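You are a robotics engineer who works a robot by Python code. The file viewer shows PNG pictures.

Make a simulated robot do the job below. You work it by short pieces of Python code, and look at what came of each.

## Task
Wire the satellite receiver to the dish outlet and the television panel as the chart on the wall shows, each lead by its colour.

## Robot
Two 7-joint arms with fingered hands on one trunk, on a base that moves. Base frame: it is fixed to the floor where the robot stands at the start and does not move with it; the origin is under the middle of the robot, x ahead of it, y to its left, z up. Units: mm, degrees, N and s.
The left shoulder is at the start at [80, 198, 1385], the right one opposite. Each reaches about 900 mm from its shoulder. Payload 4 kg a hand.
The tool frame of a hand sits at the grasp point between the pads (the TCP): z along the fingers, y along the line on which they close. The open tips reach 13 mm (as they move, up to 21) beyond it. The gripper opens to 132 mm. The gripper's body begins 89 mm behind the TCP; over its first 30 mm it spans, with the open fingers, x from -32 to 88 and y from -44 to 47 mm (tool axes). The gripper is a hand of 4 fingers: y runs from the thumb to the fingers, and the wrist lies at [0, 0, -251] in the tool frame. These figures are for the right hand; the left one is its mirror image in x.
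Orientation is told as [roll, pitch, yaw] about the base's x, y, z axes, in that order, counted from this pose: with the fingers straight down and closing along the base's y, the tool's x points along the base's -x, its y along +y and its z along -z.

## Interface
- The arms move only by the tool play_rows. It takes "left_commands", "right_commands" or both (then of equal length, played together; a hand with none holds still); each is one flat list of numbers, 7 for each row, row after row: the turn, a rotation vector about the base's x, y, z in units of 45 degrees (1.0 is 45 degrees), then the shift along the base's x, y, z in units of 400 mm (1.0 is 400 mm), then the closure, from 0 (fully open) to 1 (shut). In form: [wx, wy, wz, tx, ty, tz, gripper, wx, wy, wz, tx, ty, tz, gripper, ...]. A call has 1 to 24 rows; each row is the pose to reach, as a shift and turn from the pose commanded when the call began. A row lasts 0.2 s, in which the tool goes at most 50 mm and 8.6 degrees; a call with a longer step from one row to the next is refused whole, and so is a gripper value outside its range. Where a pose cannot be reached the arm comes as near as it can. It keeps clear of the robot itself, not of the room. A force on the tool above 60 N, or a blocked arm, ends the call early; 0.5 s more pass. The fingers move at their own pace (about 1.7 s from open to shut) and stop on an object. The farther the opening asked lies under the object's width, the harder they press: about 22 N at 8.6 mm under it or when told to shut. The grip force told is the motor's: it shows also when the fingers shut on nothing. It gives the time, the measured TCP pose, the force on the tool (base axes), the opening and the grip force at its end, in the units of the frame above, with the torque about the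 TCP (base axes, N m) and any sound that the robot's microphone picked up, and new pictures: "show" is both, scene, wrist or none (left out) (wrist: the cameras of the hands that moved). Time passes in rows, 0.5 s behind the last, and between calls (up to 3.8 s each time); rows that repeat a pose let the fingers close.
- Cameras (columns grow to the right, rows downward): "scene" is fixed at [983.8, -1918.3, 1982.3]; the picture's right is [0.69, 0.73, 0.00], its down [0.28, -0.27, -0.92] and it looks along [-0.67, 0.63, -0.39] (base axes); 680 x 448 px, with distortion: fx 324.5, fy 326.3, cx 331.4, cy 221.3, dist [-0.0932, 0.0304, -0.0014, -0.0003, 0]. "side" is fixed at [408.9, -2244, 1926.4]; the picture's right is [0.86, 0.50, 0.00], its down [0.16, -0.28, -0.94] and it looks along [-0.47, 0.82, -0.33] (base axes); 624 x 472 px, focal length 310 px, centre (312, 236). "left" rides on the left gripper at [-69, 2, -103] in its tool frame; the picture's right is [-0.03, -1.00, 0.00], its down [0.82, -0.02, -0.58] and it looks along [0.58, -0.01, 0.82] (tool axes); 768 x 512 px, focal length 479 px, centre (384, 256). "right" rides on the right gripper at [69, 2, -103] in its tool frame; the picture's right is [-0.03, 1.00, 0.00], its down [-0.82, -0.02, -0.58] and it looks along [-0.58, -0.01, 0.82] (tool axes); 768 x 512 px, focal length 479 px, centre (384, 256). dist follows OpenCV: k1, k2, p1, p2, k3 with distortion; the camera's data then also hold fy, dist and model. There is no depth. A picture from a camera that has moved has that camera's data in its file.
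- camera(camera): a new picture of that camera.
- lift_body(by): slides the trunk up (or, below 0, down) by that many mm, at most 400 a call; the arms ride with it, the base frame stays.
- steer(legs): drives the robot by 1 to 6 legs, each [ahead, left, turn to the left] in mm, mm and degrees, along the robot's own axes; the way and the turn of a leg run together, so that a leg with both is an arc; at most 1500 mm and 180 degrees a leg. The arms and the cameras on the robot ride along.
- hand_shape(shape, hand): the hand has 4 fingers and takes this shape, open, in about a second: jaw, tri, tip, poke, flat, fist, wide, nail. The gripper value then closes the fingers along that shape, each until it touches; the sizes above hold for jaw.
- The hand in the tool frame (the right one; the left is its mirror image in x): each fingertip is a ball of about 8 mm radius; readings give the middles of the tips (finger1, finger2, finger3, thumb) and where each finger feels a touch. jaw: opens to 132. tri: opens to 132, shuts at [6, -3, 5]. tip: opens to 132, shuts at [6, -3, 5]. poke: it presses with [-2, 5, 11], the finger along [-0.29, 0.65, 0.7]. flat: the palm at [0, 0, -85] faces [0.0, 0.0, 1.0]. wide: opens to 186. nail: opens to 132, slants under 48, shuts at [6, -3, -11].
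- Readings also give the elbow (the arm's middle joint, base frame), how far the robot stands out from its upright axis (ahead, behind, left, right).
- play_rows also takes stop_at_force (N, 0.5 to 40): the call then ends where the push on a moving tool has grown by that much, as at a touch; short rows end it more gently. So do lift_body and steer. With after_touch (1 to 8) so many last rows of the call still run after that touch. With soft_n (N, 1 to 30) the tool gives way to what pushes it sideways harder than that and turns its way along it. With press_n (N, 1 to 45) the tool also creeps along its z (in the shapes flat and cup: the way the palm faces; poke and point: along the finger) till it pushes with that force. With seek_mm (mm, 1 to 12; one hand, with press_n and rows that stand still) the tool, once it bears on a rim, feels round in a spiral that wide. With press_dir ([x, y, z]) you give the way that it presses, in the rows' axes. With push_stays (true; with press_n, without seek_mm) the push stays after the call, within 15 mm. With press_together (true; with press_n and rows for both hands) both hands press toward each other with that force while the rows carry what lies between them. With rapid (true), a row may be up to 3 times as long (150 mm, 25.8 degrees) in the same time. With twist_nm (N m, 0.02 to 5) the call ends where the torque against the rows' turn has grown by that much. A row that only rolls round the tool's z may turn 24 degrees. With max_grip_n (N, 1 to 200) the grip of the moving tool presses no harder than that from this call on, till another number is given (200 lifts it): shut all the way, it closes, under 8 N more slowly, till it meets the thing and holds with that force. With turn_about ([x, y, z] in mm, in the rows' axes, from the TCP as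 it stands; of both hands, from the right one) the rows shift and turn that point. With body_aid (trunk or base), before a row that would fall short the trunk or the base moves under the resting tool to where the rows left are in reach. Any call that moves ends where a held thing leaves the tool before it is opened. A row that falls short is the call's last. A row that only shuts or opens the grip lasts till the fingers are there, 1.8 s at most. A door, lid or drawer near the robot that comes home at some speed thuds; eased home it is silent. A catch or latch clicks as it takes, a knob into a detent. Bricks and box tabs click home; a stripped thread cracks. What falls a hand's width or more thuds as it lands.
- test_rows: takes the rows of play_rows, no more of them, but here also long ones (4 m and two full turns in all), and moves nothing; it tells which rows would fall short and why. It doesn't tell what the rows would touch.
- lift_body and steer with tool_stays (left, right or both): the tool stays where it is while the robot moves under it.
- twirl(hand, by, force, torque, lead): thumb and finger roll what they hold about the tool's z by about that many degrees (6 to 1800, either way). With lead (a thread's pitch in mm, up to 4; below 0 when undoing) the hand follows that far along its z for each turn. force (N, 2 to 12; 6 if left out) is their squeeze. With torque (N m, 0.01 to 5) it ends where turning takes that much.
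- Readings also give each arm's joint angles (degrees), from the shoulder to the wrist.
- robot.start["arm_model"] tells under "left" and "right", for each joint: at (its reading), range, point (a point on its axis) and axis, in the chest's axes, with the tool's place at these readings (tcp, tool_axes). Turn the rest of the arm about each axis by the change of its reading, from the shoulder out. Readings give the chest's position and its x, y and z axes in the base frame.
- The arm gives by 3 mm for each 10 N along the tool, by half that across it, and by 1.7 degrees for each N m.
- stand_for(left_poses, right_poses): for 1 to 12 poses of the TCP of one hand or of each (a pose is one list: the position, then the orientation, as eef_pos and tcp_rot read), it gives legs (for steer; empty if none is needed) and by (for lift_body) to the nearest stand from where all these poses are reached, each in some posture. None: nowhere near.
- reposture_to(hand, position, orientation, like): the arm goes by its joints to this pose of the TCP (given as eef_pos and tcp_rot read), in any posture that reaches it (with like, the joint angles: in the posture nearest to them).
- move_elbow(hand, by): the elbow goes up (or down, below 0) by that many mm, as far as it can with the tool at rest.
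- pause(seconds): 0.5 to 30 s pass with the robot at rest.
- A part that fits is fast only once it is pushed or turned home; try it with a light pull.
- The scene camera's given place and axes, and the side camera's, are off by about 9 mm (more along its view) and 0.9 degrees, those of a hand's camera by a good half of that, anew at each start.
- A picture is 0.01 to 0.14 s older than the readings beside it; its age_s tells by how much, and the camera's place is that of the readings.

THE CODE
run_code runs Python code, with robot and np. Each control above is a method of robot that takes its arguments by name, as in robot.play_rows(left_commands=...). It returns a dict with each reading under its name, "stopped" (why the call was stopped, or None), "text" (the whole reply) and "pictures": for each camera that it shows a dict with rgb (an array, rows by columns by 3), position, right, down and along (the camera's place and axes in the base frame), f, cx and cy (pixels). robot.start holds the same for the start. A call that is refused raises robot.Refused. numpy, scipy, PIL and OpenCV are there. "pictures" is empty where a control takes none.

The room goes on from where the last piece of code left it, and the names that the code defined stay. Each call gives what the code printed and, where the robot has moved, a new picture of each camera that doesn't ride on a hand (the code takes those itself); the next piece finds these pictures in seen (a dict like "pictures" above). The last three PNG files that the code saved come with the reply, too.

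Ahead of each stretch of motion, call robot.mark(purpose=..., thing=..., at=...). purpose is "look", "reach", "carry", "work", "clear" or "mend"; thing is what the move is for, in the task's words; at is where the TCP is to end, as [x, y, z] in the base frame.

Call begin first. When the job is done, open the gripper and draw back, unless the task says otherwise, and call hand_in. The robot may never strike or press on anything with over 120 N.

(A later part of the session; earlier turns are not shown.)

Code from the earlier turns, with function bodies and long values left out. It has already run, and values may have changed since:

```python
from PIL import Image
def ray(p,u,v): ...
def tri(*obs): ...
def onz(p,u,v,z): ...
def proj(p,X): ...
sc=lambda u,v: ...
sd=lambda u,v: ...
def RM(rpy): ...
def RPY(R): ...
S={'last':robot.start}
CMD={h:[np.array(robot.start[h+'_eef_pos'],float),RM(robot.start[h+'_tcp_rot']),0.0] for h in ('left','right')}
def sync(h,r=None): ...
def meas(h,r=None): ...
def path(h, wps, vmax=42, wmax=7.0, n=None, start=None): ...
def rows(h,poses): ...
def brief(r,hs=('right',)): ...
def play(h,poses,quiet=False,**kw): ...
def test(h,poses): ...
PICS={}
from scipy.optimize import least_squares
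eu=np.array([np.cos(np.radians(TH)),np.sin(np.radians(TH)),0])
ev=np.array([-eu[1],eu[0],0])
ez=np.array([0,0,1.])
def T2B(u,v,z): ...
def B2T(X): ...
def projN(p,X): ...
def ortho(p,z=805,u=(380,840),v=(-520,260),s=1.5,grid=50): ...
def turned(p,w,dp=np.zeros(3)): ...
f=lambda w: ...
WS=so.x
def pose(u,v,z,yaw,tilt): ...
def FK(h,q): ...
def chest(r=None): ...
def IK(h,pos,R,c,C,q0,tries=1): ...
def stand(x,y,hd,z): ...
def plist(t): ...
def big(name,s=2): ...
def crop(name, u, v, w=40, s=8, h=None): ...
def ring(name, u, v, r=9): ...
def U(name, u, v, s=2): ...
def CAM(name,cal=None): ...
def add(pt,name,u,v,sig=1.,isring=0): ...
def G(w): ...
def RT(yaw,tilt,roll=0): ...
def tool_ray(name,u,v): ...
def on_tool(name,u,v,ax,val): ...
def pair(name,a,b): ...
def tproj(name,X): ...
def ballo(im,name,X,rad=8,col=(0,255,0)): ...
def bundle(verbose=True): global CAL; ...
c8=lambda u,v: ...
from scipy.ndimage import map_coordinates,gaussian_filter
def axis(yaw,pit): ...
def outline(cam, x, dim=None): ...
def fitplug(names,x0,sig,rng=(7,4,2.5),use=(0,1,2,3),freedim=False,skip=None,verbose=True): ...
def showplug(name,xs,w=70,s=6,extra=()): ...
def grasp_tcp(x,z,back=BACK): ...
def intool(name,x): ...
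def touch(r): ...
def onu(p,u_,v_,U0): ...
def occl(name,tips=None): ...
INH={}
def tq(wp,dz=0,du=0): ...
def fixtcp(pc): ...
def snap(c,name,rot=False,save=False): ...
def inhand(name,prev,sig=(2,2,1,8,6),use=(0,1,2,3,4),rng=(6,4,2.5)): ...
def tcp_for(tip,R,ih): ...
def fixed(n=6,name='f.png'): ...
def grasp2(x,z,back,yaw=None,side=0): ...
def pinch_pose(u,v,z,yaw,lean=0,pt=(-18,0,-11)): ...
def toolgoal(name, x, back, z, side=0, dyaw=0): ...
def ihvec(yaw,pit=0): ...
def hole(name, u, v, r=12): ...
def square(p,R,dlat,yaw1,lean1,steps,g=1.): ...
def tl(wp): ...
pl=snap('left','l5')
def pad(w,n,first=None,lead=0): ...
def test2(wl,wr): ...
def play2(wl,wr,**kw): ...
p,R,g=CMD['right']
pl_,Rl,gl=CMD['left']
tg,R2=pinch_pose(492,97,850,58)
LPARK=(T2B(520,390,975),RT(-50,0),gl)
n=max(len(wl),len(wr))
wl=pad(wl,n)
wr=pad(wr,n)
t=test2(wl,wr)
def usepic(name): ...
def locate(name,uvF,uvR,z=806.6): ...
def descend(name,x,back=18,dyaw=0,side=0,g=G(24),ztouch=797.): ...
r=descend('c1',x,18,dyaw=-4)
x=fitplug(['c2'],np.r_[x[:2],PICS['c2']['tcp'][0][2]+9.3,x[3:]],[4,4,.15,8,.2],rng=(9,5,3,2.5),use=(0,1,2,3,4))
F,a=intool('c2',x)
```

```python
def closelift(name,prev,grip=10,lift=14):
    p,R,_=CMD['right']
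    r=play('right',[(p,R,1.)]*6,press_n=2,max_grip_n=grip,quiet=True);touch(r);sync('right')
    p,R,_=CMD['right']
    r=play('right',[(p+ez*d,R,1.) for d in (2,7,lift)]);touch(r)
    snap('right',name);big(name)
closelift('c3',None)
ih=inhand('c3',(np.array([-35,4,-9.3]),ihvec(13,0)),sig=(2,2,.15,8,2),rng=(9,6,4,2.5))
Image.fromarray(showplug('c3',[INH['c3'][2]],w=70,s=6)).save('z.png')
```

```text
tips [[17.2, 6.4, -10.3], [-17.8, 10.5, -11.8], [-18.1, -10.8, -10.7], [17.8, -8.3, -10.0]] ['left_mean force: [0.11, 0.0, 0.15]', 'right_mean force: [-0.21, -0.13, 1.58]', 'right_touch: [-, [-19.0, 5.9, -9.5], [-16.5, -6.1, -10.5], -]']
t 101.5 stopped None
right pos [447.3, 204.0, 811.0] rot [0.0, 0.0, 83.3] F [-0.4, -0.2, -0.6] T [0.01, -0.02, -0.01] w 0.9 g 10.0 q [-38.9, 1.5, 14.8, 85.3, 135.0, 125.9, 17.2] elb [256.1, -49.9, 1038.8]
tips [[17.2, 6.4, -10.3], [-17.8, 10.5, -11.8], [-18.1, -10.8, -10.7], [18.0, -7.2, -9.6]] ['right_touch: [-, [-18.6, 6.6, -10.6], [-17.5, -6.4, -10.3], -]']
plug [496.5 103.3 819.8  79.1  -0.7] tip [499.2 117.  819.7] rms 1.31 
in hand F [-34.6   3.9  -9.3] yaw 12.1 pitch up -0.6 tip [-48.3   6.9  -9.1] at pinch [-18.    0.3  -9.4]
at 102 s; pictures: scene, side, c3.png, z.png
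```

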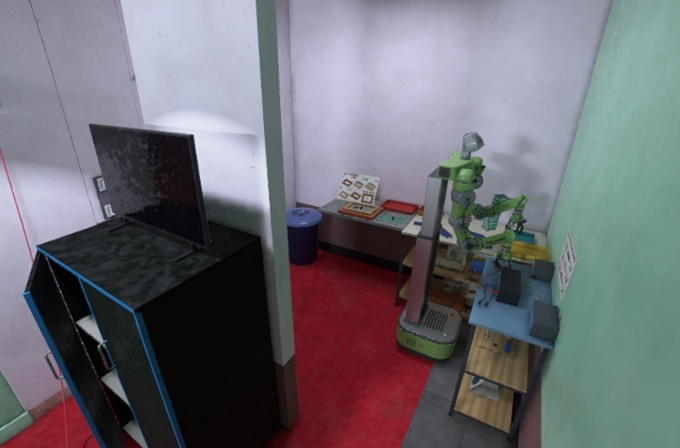

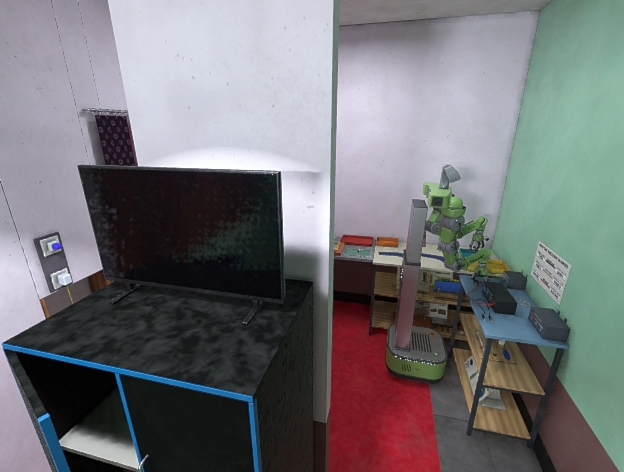

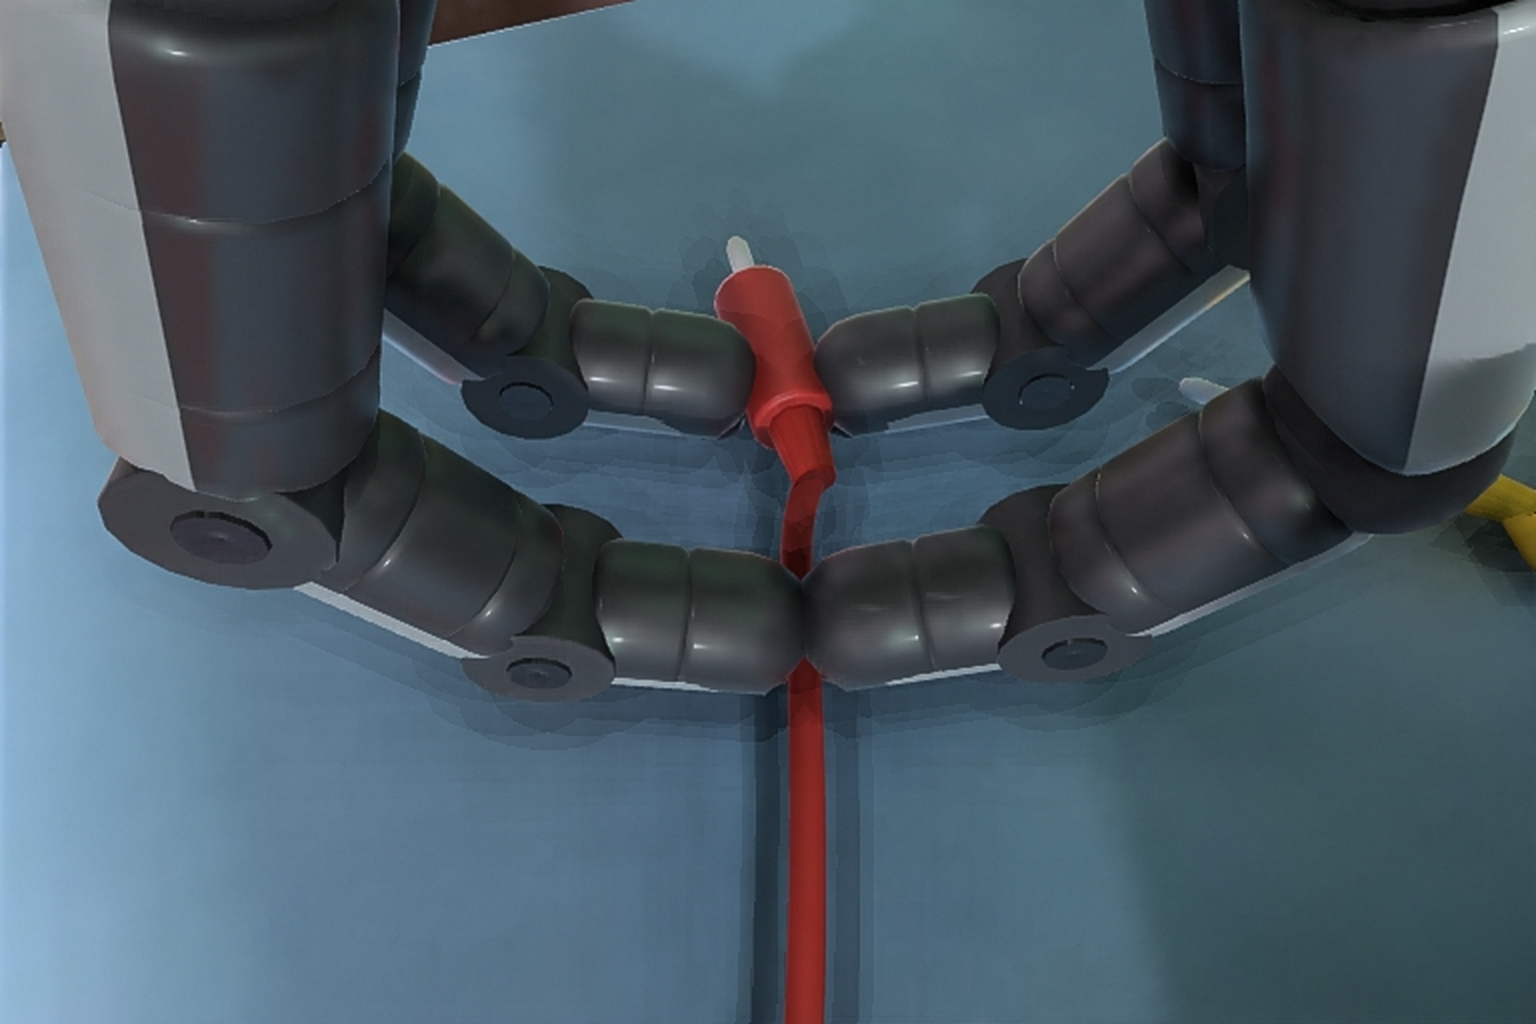

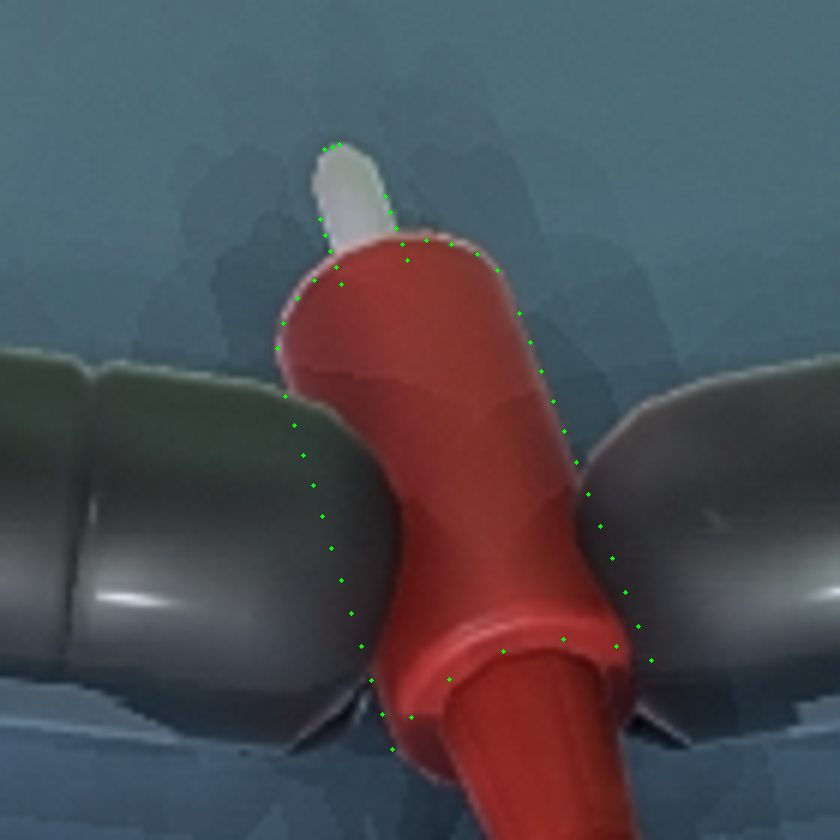

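```python
for nm,pts in (('c3',[(220,537),(100,497),(212,590)]),('c2',[(55,505),(185,530)]),('b17',[(237,537),(118,500)])):
    print(nm,[on_tool(nm,*q,0,29.5) for q in pts])
pS=turned(seen['scene'],WS)
print('corners',B2T(onz(pS,455+528/8,240+428/8,886)),B2T(onz(pS,455+358/8,240+393/8,886)),'before',B2T(onz(pS,455+510/8,240+428/8,886)),B2T(onz(pS,455+340/8,240+393/8,886)))
def picks(name,tipv,frontv,rearv,u_tip,u_rear,zp=-9.4,F0=(-35,4),yaw0=12):
    # 2x picks: pin end row, body front apex row, body rear apex row, columns of pin end and rear centre
    p,Rt=PICS[name]['tcp'];o=Rt.T@(CAM(name)['position']-p)
    def f(y):
        a=ihvec(y[2],y[3]);F=np.array([y[0],y[1],0.]);F[2]=zp+a[2]*((y[0]+18)/a[0])
        w=o-F;e1=w-a*(w@a);e1/=np.linalg.norm(e1)
        t=tproj(name,F+a*14+e1*.8);fr=tproj(name,F+e1*6);re=tproj(name,F-a*26+e1*6);rc=tproj(name,F-a*26)
        f.F,f.a=F,a
        return [t[1]-tipv,fr[1]-frontv,re[1]-rearv,t[0]-u_tip,rc[0]-u_rear]
    s=least_squares(f,[F0[0],F0[1],yaw0,0]);f(s.x);print('picks F',f.F,'yaw,pitch',s.x[2:],'res',s.fun,'tip',f.F+f.a*14);return f.F,f.a
picks('c2',231,265,399,763,788,zp=-9.3)
ihp=picks('c3',236,265,393,736,793)
```

```text
c3 [array([ 29.5,  45.6, -44.9]), array([ 29.5,  51.7, -50.3]), array([ 29.5,  49.9, -37. ])]
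c2 [array([ 29.5,  55.4, -49.4]), array([ 29.5,  47.8, -45.9])]
b17 [array([ 29.5,  44.3, -44.8]), array([ 29.5,  50.6, -49.9])]
corners [ 616.2 -296.7  886. ] [ 501.8 -308.5  886. ] before [ 604.4 -302.9  886. ] [ 489.9 -314.8  886. ]
picks F [-35.8   1.4  -9.1] yaw,pitch [ 3.4 -0.8] res [ 0.4 -0.7  0.3 -0.   0. ] tip [-49.8   2.3  -8.9]
picks F [-36.4   3.9  -8.5] yaw,pitch [10.3 -2.6] res [-0.4  0.6 -0.2  0.  -0. ] tip [-50.1   6.4  -7.9]
at 102 s; pictures: none, as the robot has not moved
```

```python
ih=ihp
R=RT(-6,2.5);tg=tcp_for(T2B(682-13,-373.7,833),R,ih);print(B2T(tg))
robot.mark(purpose='carry',thing='red lead',at=[float(v) for v in tg+eu*27])
wp=[(T2B(470,70,845),RT(58,0),1),(T2B(432,0,862),RT(28,0),1),(T2B(422,-110,866),RT(3,0),1),(T2B(425,-300,872),RT(-6,0),1),(T2B(450,-385,868),RT(-6,1),1),(T2B(560,-392,845),RT(-6,2),1),(tg-eu*12-ev*3+ez*3,R,1),(tg,R,1)]
w=path('right',wp,vmax=36,wmax=6.5);print(len(w));t=test('right',w[:24])
if 'every row' in t['text'] and len(w)<=24:
    r=play('right',w);touch(r)
    snap('right','c4');big('c4')
    crop('c4',375,125,60,7).save('z.png')
```

```text
[ 618.9 -374.8  822.9]
25
every row is in reach
right fingertips at the last pose, as now bent (base frame): [[668.0, -189.0, 835.0], [702.0, -178.0, 838.0], [706.0, -199.0, 837.0], [670.0, -202.0, 835.0]]
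at 102 s; pictures: scene, side
```

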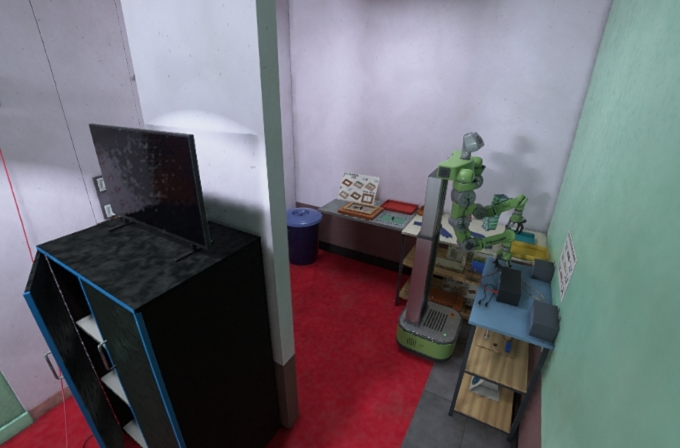

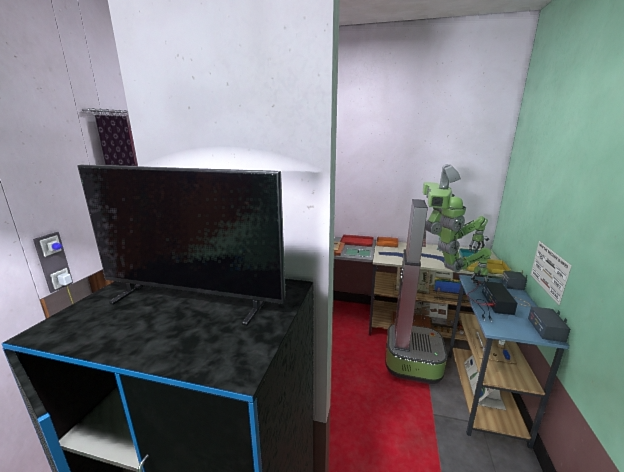

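```python
w=path('right',wp,vmax=36,wmax=6.5,n=24);t=test('right',w)
if 'every row' in t['text']:
    r=play('right',w);touch(r)
    snap('right','c4');big('c4')
    crop('c4',375,125,60,7).save('z.png')
    A,B=fixed()
```

```text
every row is in reach
right fingertips at the last pose, as now bent (base frame): [[679.0, -182.0, 831.0], [713.0, -171.0, 835.0], [718.0, -193.0, 834.0], [681.0, -195.0, 831.0]]
t 108.0 stopped None
right pos [698.3, -185.2, 822.0] rot [-0.1, -2.8, 10.5] F [0.3, -0.1, 0.3] T [0.01, 0.02, -0.03] w 0.7 g 10.0 q [24.6, 17.3, 11.0, 70.6, 141.9, 117.1, 31.9] elb [366.1, -148.2, 1068.2]
tips [[17.2, 6.4, -10.3], [-17.8, 10.5, -11.8], [-18.1, -10.8, -10.7], [18.0, -7.2, -9.6]] ['right_touch: [-, [-19.3, 5.6, -8.6], [-16.6, -5.6, -10.0], -]']
at 108 s; pictures: scene, side, c4.png, z.png, f.png
```

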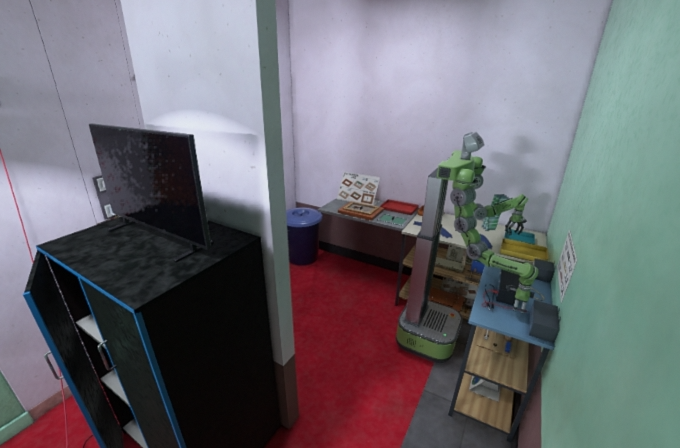

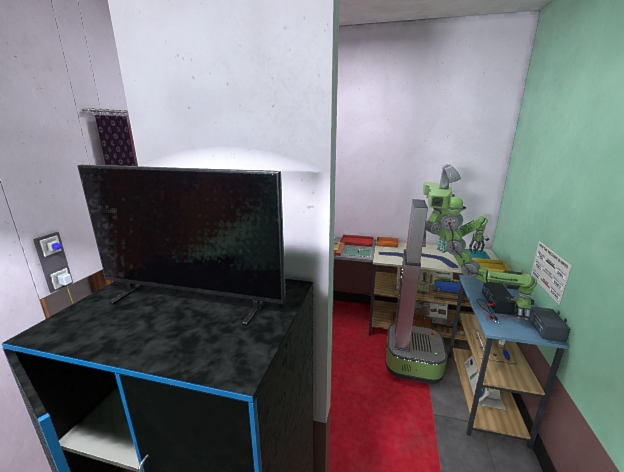

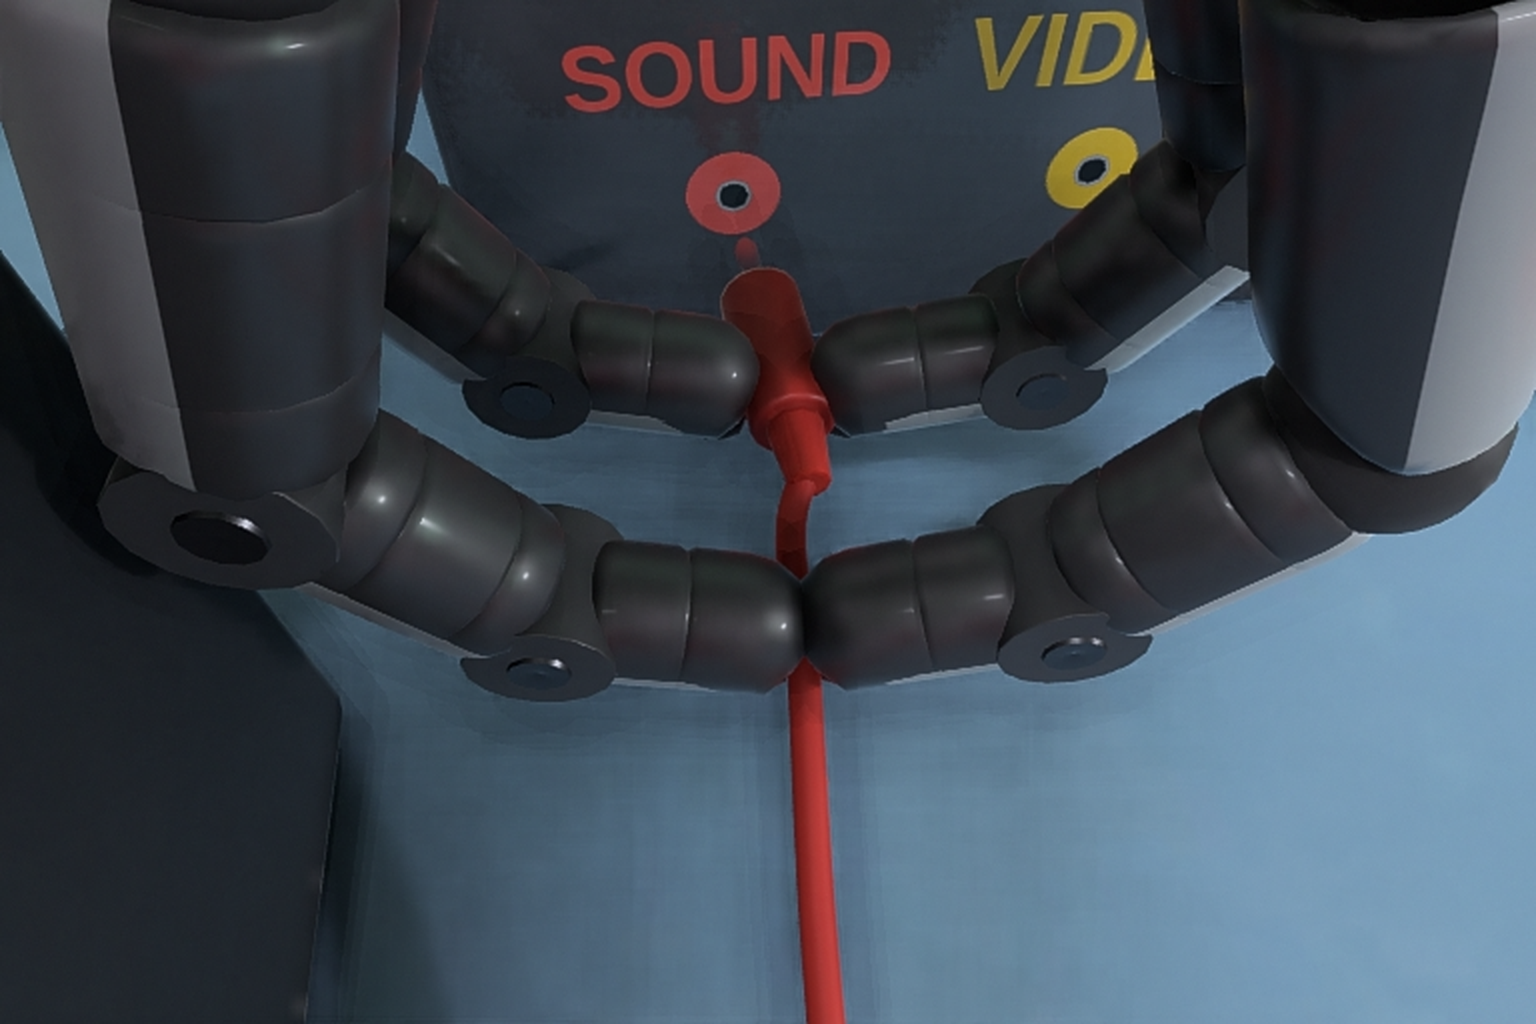

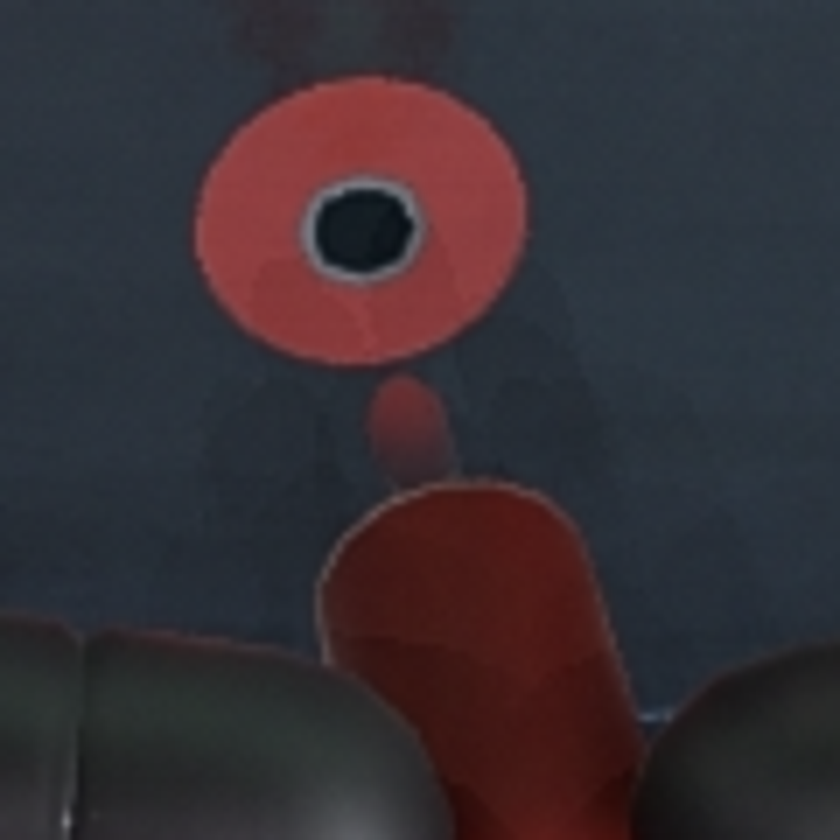

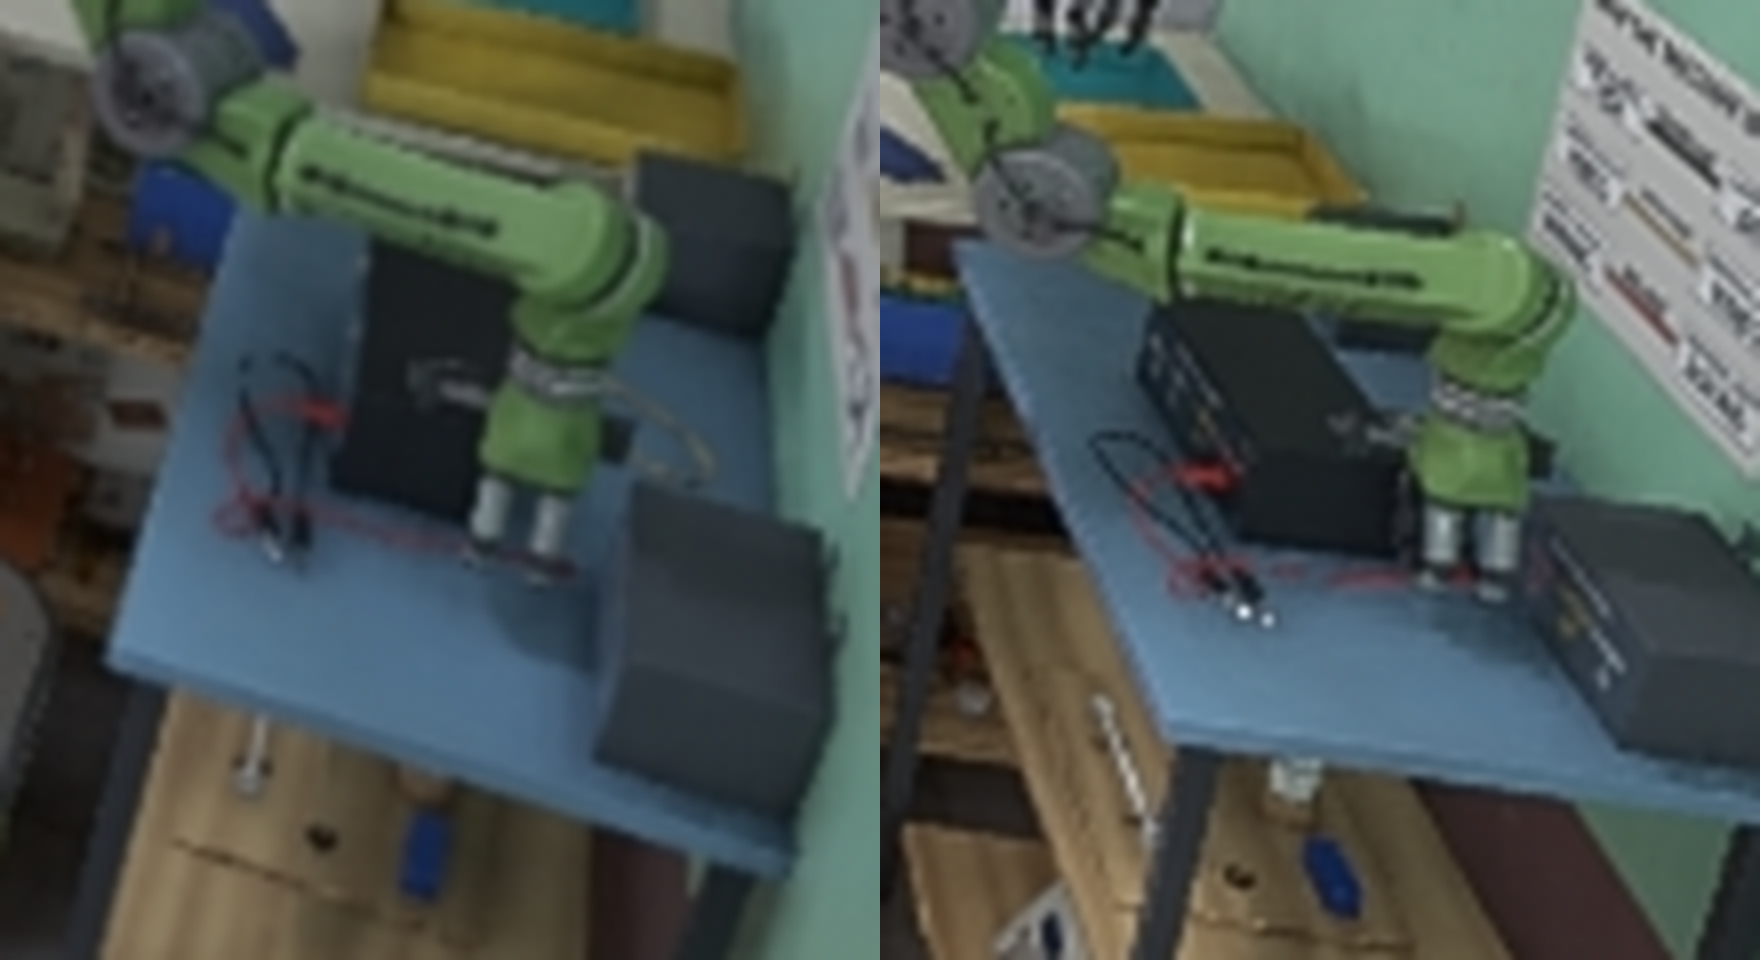

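```python
def ringdia(name,u,v,U0,r=32,nrm=None):
    im=PICS[name]['rgb'][::-1,::-1].astype(np.float32);g=im.max(2)-0*im.min(2)
    S_=6;x0=int(round(u/2))-r;y0=int(round(v/2))-r;n=2*r+1
    ang=np.radians(np.r_[np.arange(-200,21,5)]);pts=[]
    for t in ang:
        rr=np.arange(13,r,.1);val=map_coordinates(gaussian_filter(g,.5),[v/2+rr*np.sin(t)-.5,u/2+rr*np.cos(t)-.5],order=1)
        d=val[8:]-val[:-8];k=d.argmin();pts.append((u+2*rr[k+4]*np.cos(t),v+2*rr[k+4]*np.sin(t)))
    Q=np.array([B2T(onu(*U(name,*q),U0))[1:] for q in pts])
    s=least_squares(lambda y:np.linalg.norm(Q-y[:2],axis=1)-y[2],np.r_[Q.mean(0),8],loss='soft_l1',f_scale=.1)
    cu=B2T(CAM(name)['position'])[0]
    return s.x,cu
for n,uv in (('b11',(727,170)),('b12',(736,178)),('b1',(737,309))):
    y,cu=ringdia(n,*uv,484.7);print(n,np.round(y,2).tolist(),'cam u',round(cu,1),'r/dist',y[2]/(484.7-cu))
y,cu=ringdia('c4',733,194,680);print(np.round(y,2).tolist(),cu,y[2]/(680-cu))
print('face bottom',[B2T(onz(*U('c4',*q),801)) for q in [(815,334),(1215,305),(1248,302)]])
ih=picks('c4',236,267,395,744,790)
p,Rt=PICS['c4']['tcp'];tip=p+Rt@(ih[0]+ih[1]*14);h=hole('c4',734,196)
for U0 in (678,680,682): print(B2T(onu(*U('c4',*h[:2]),U0)),B2T(tip))
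ihb=picks('b12',199,247,398,738,800,F0=(-36,3.6))
p,Rt=PICS['b12']['tcp'];print(B2T(p+Rt@(ihb[0]+ihb[1]*14)))
```

```text
b11 [-262.11, 832.18, 7.67] cam u 369.1 r/dist 0.06632244105259268
b12 [-262.81, 832.77, 7.55] cam u 374.6 r/dist 0.06860771811943744
b1 [-261.99, 832.33, 7.55] cam u 350.0 r/dist 0.05608584014255171
[-373.94, 832.82, 7.71] 542.8341999580733 0.05621374309907806
face bottom [array([ 680.4, -388.8,  801. ]), array([ 679.1, -468.4,  801. ]), array([ 679.1, -475.3,  801. ])]
picks F [-36.    3.2  -8.6] yaw,pitch [ 8.  -2.6] res [ 0.4 -0.6  0.2 -0.   0. ] tip [-49.8   5.2  -8. ]
[ 678.  -373.9  834. ] [ 668.1 -374.5  832.5]
[ 680.  -374.   832.7] [ 668.1 -374.5  832.5]
[ 682.  -374.2  831.3] [ 668.1 -374.5  832.5]
picks F [-37.3   3.3 -12.2] yaw,pitch [11.3  8.1] res [ 0.5 -0.9  0.3 -0.   0. ] tip [-50.9   6.  -14.1]
[ 485.1 -263.2  827.6]
at 108 s; pictures: none, as the robot has not moved
```

```python
usepic('c4');p,R,_=CMD['right']
robot.mark(purpose='work',thing='red lead into the television panel SOUND socket',at=[float(v) for v in p+eu*26])
d0=ev*0.5+ez*.8
w=[(p+d0+eu*s,R,1.) for s in (2.5,5.5,8,9.7,11,12.2,13.4,14.6,15.6)]
r=play('right',w,stop_at_force=4.5);touch(r)
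snap('right','c5');big('c5')
crop('c5',375,135,60,7).save('z.png')
print(B2T(PICS['c5']['tcp'][0]-PICS['c4']['tcp'][0]),B2T(np.array(r['right_ft_force'])))
```

```text
t 111.0 stopped stopped in row 9 (right hand): the force on the tool changed by as much as was asked; the commanded pose now lies on the row's line, as far along as the tool got
right pos [710.4, -180.1, 822.7] rot [-0.1, -3.0, 10.6] F [-0.9, 1.0, 1.2] T [-0.03, -0.03, 0.04] w 0.7 g 9.8 q [23.9, 20.1, 10.0, 67.8, 142.8, 115.5, 33.3] elb [376.6, -146.7, 1076.1]
tips [[17.2, 6.4, -10.3], [-17.8, 10.5, -11.8], [-18.1, -10.8, -10.7], [18.0, -7.2, -9.6]] ['right_touch: [-, [-20.5, 6.1, -8.9], [-17.0, -6.1, -9.2], -]']
[14.1 -0.5  0.2] [-0.6  1.2  1.2]
at 111 s; pictures: scene, side, c5.png, z.png
```

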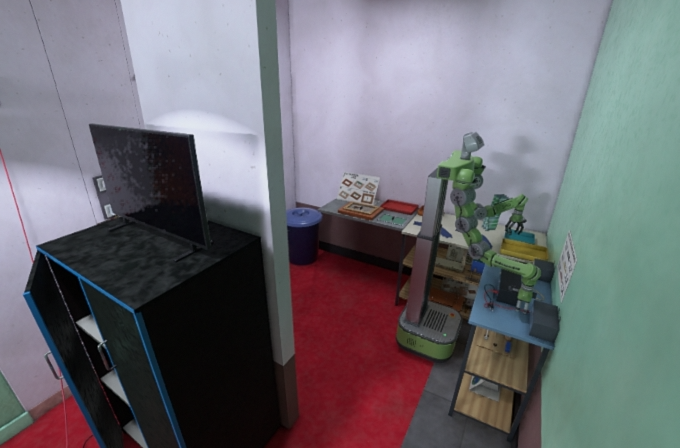

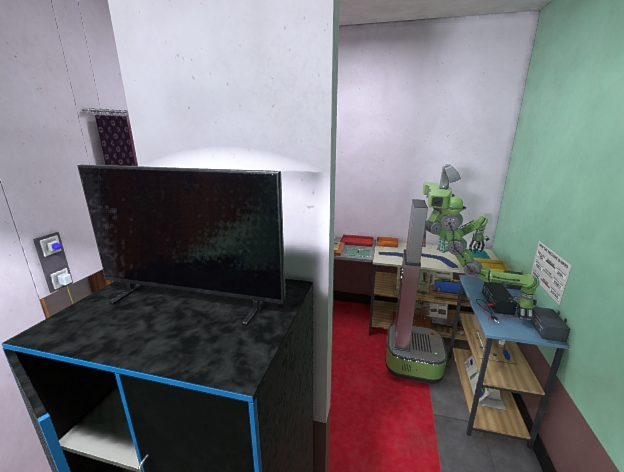

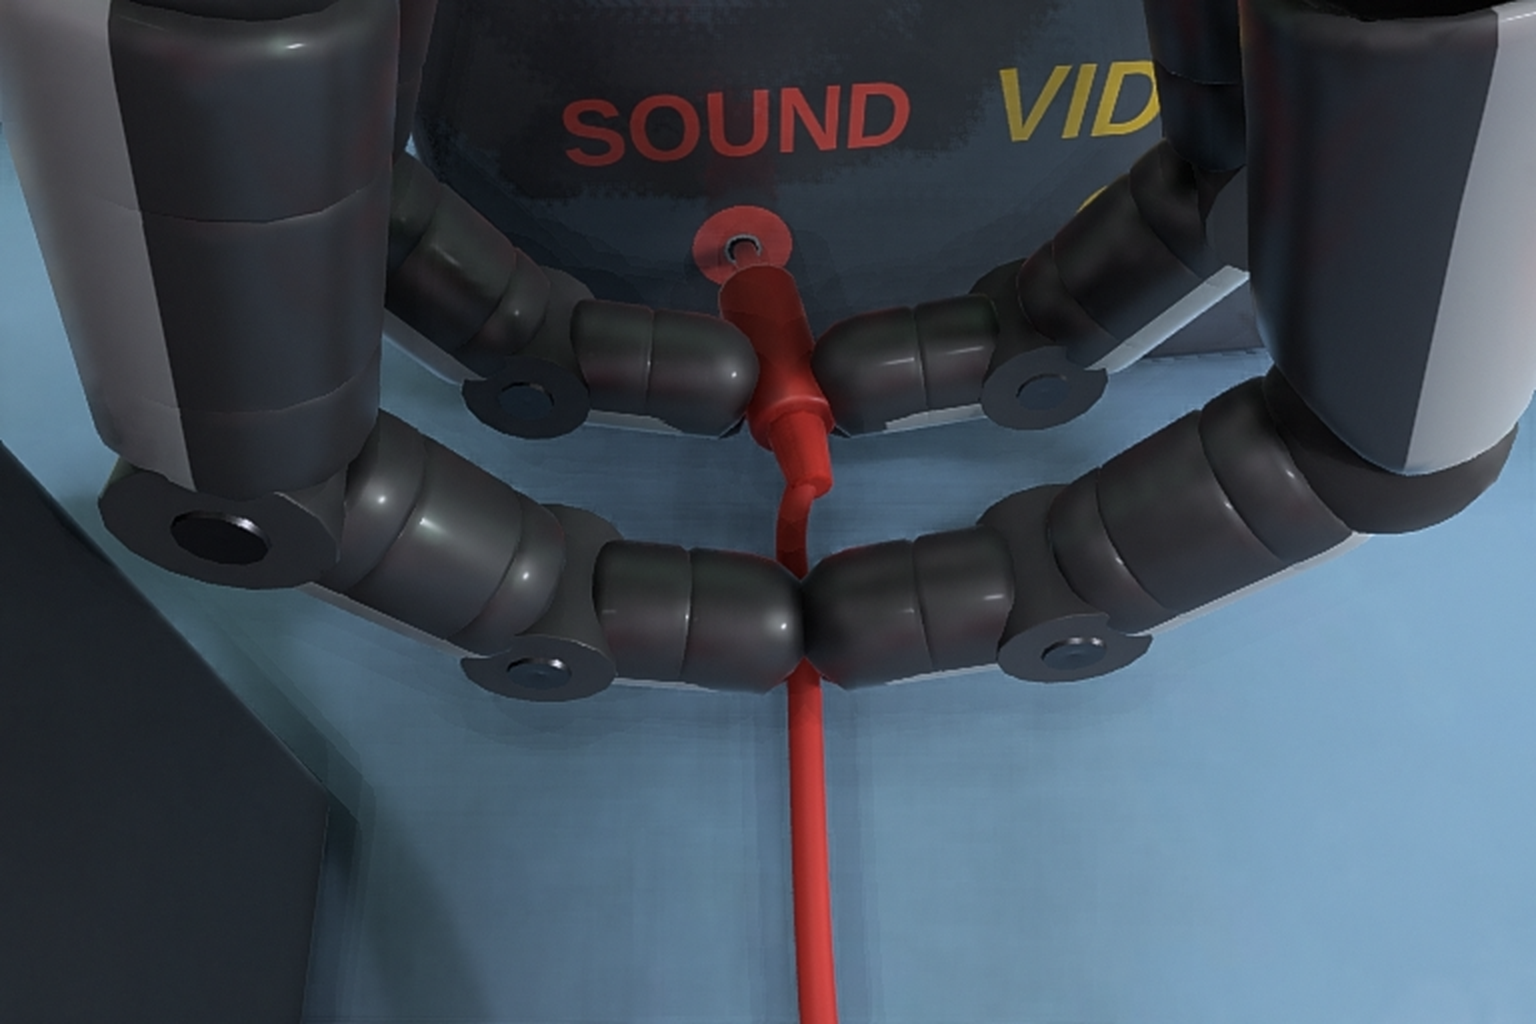

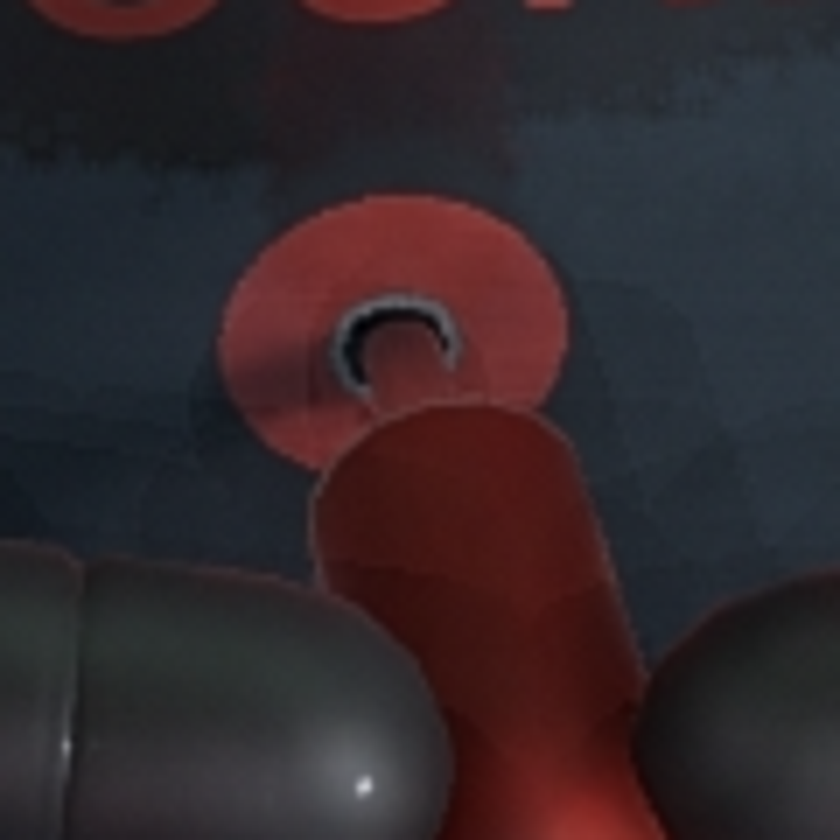

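```python
def home(name,dlat,yaw1,lean1,total=19.5,stop=19,grip=16,hd=0):
    p,R,_=CMD['right']
    ss=np.r_[1.2,2.6,4,5.5,np.arange(7,total+.01,1.25)]
    st=[(min(1,max(0,(s-1)/5.5)),min(1,s/2.6),s) for s in ss]
    w=square(p,R,dlat,yaw1,lean1,st);w=[(q+ev*s*np.tan(np.radians(hd)),Rk,g) for (q,Rk,g),s in zip(w,ss)]
    r=play('right',w,stop_at_force=stop,max_grip_n=grip);touch(r)
    print('F table',B2T(np.array(r['right_ft_force'])))
    snap('right',name);big(name);crop(name,390,160,60,7).save('z.png');return r
r=home('c6',ev*1.5+ez*.5,-2,-2)
print(B2T(PICS['c6']['tcp'][0]-PICS['c5']['tcp'][0]))
```

```text
t 117.9 stopped stopped in row 14 (right hand): the force on the tool changed by as much as was asked; the commanded pose now lies on the row's line, as far along as the tool got
right pos [718.1, -177.4, 822.4] rot [0.0, -1.8, 14.5] F [-8.0, -2.2, 3.9] T [0.02, -0.11, -0.01] w 0.0 g 16.7 q [23.3, 22.7, 9.4, 64.5, 142.6, 115.4, 30.1] elb [389.9, -146.5, 1079.7]
tips [[17.2, 6.4, -10.3], [-18.2, 9.8, -11.8], [-17.9, -10.8, -11.8], [18.0, -7.2, -9.6]] ['right_touch: [-, [-19.9, 4.7, -9.7], [-18.0, -5.6, -10.4], -]']
F table [-8.3  0.1  3.9]
[6.7 1.8 0.9]
at 118 s; pictures: scene, side, c6.png, z.png
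```

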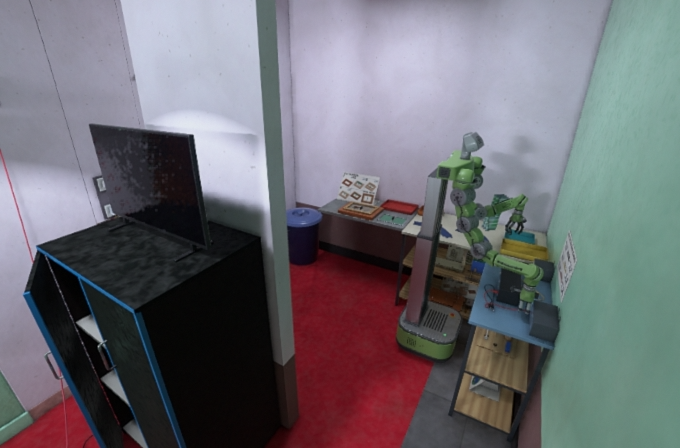

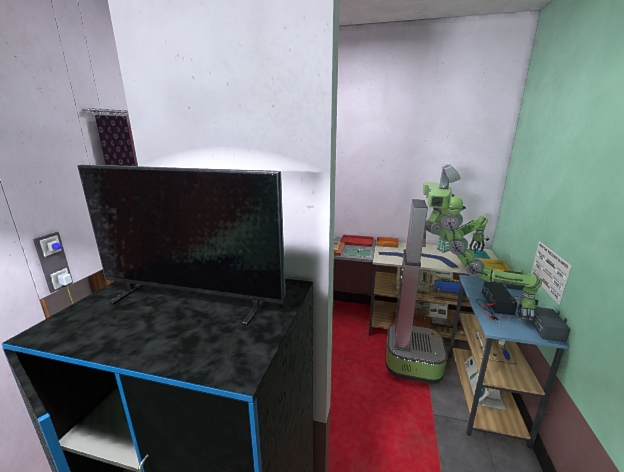

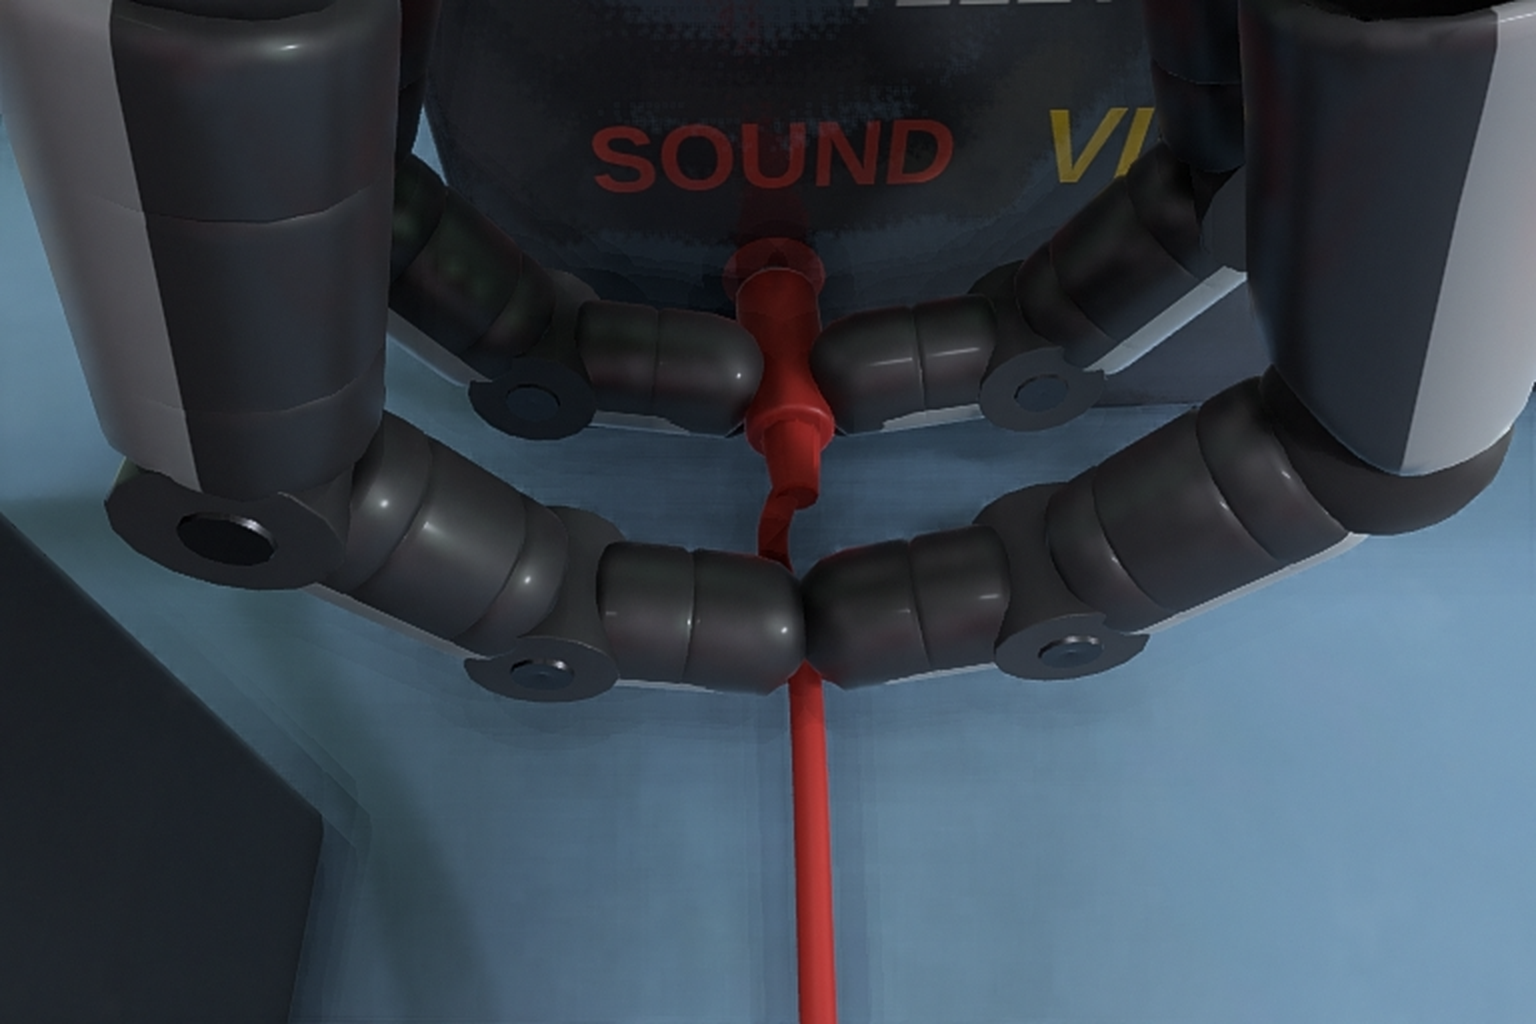

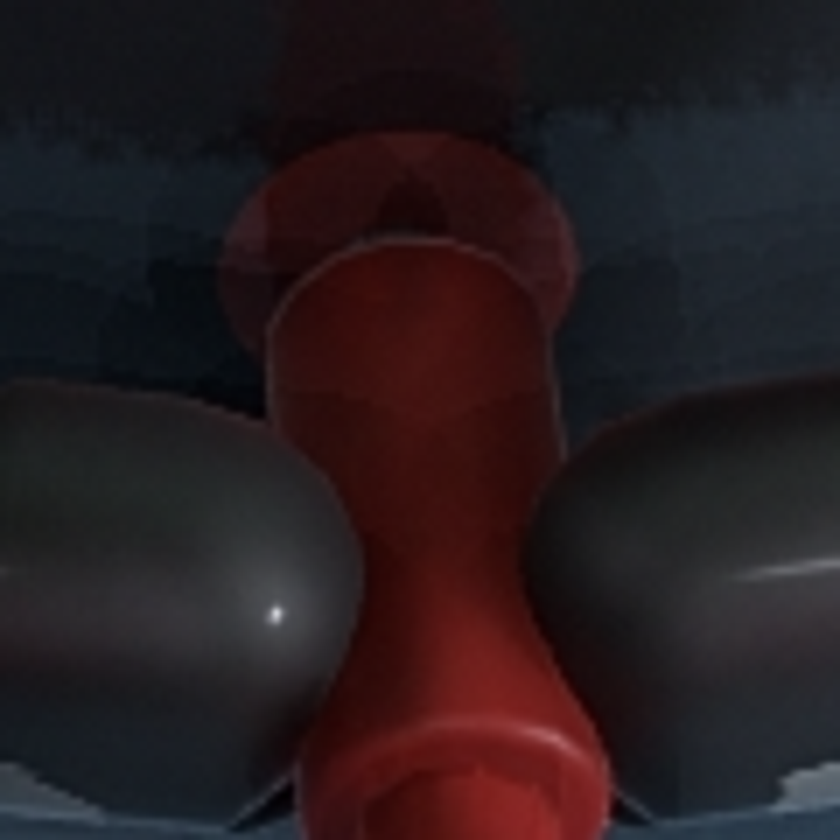

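```python
print(picks('c6',245,268,405,772,790,F0=(-35,1),yaw0=2) if False else '')
p,R,_=CMD['right']
w=[(p+ez*1.6+eu*0,R,1.)]+[(p+ez*(1.6+.07*s)+eu*s,R,1.) for s in np.arange(1.3,13.1,1.3)]
r=play('right',w,stop_at_force=17,max_grip_n=20);touch(r)
print('F table',B2T(np.array(r['right_ft_force'])))
snap('right','c7');crop('c7',390,160,60,7).save('z.png')
print(B2T(PICS['c7']['tcp'][0]-PICS['c6']['tcp'][0]))
```

```text
t 121.0 stopped stopped in row 11 (right hand): the force on the tool changed by as much as was asked; the commanded pose now lies on the row's line, as far along as the tool got
right pos [722.1, -175.6, 823.7] rot [0.2, -1.8, 14.2] F [-10.1, -2.9, 4.5] T [0.08, -0.15, 0.01] w 0.0 g 20.2 q [23.1, 24.0, 9.0, 63.1, 143.0, 114.8, 30.8] elb [397.5, -147.9, 1084.0]
tips [[17.2, 6.4, -10.3], [-18.2, 9.8, -11.8], [-17.9, -10.8, -11.8], [18.0, -7.2, -9.6]] ['right_touch: [-, [-19.5, 4.8, -8.8], [-18.1, -5.2, -8.8], -]', 'heard: snap']
F table [-10.5   0.1   4.5]
[ 3.1 -0.   0.1]
at 121 s; pictures: scene, side, z.png
```

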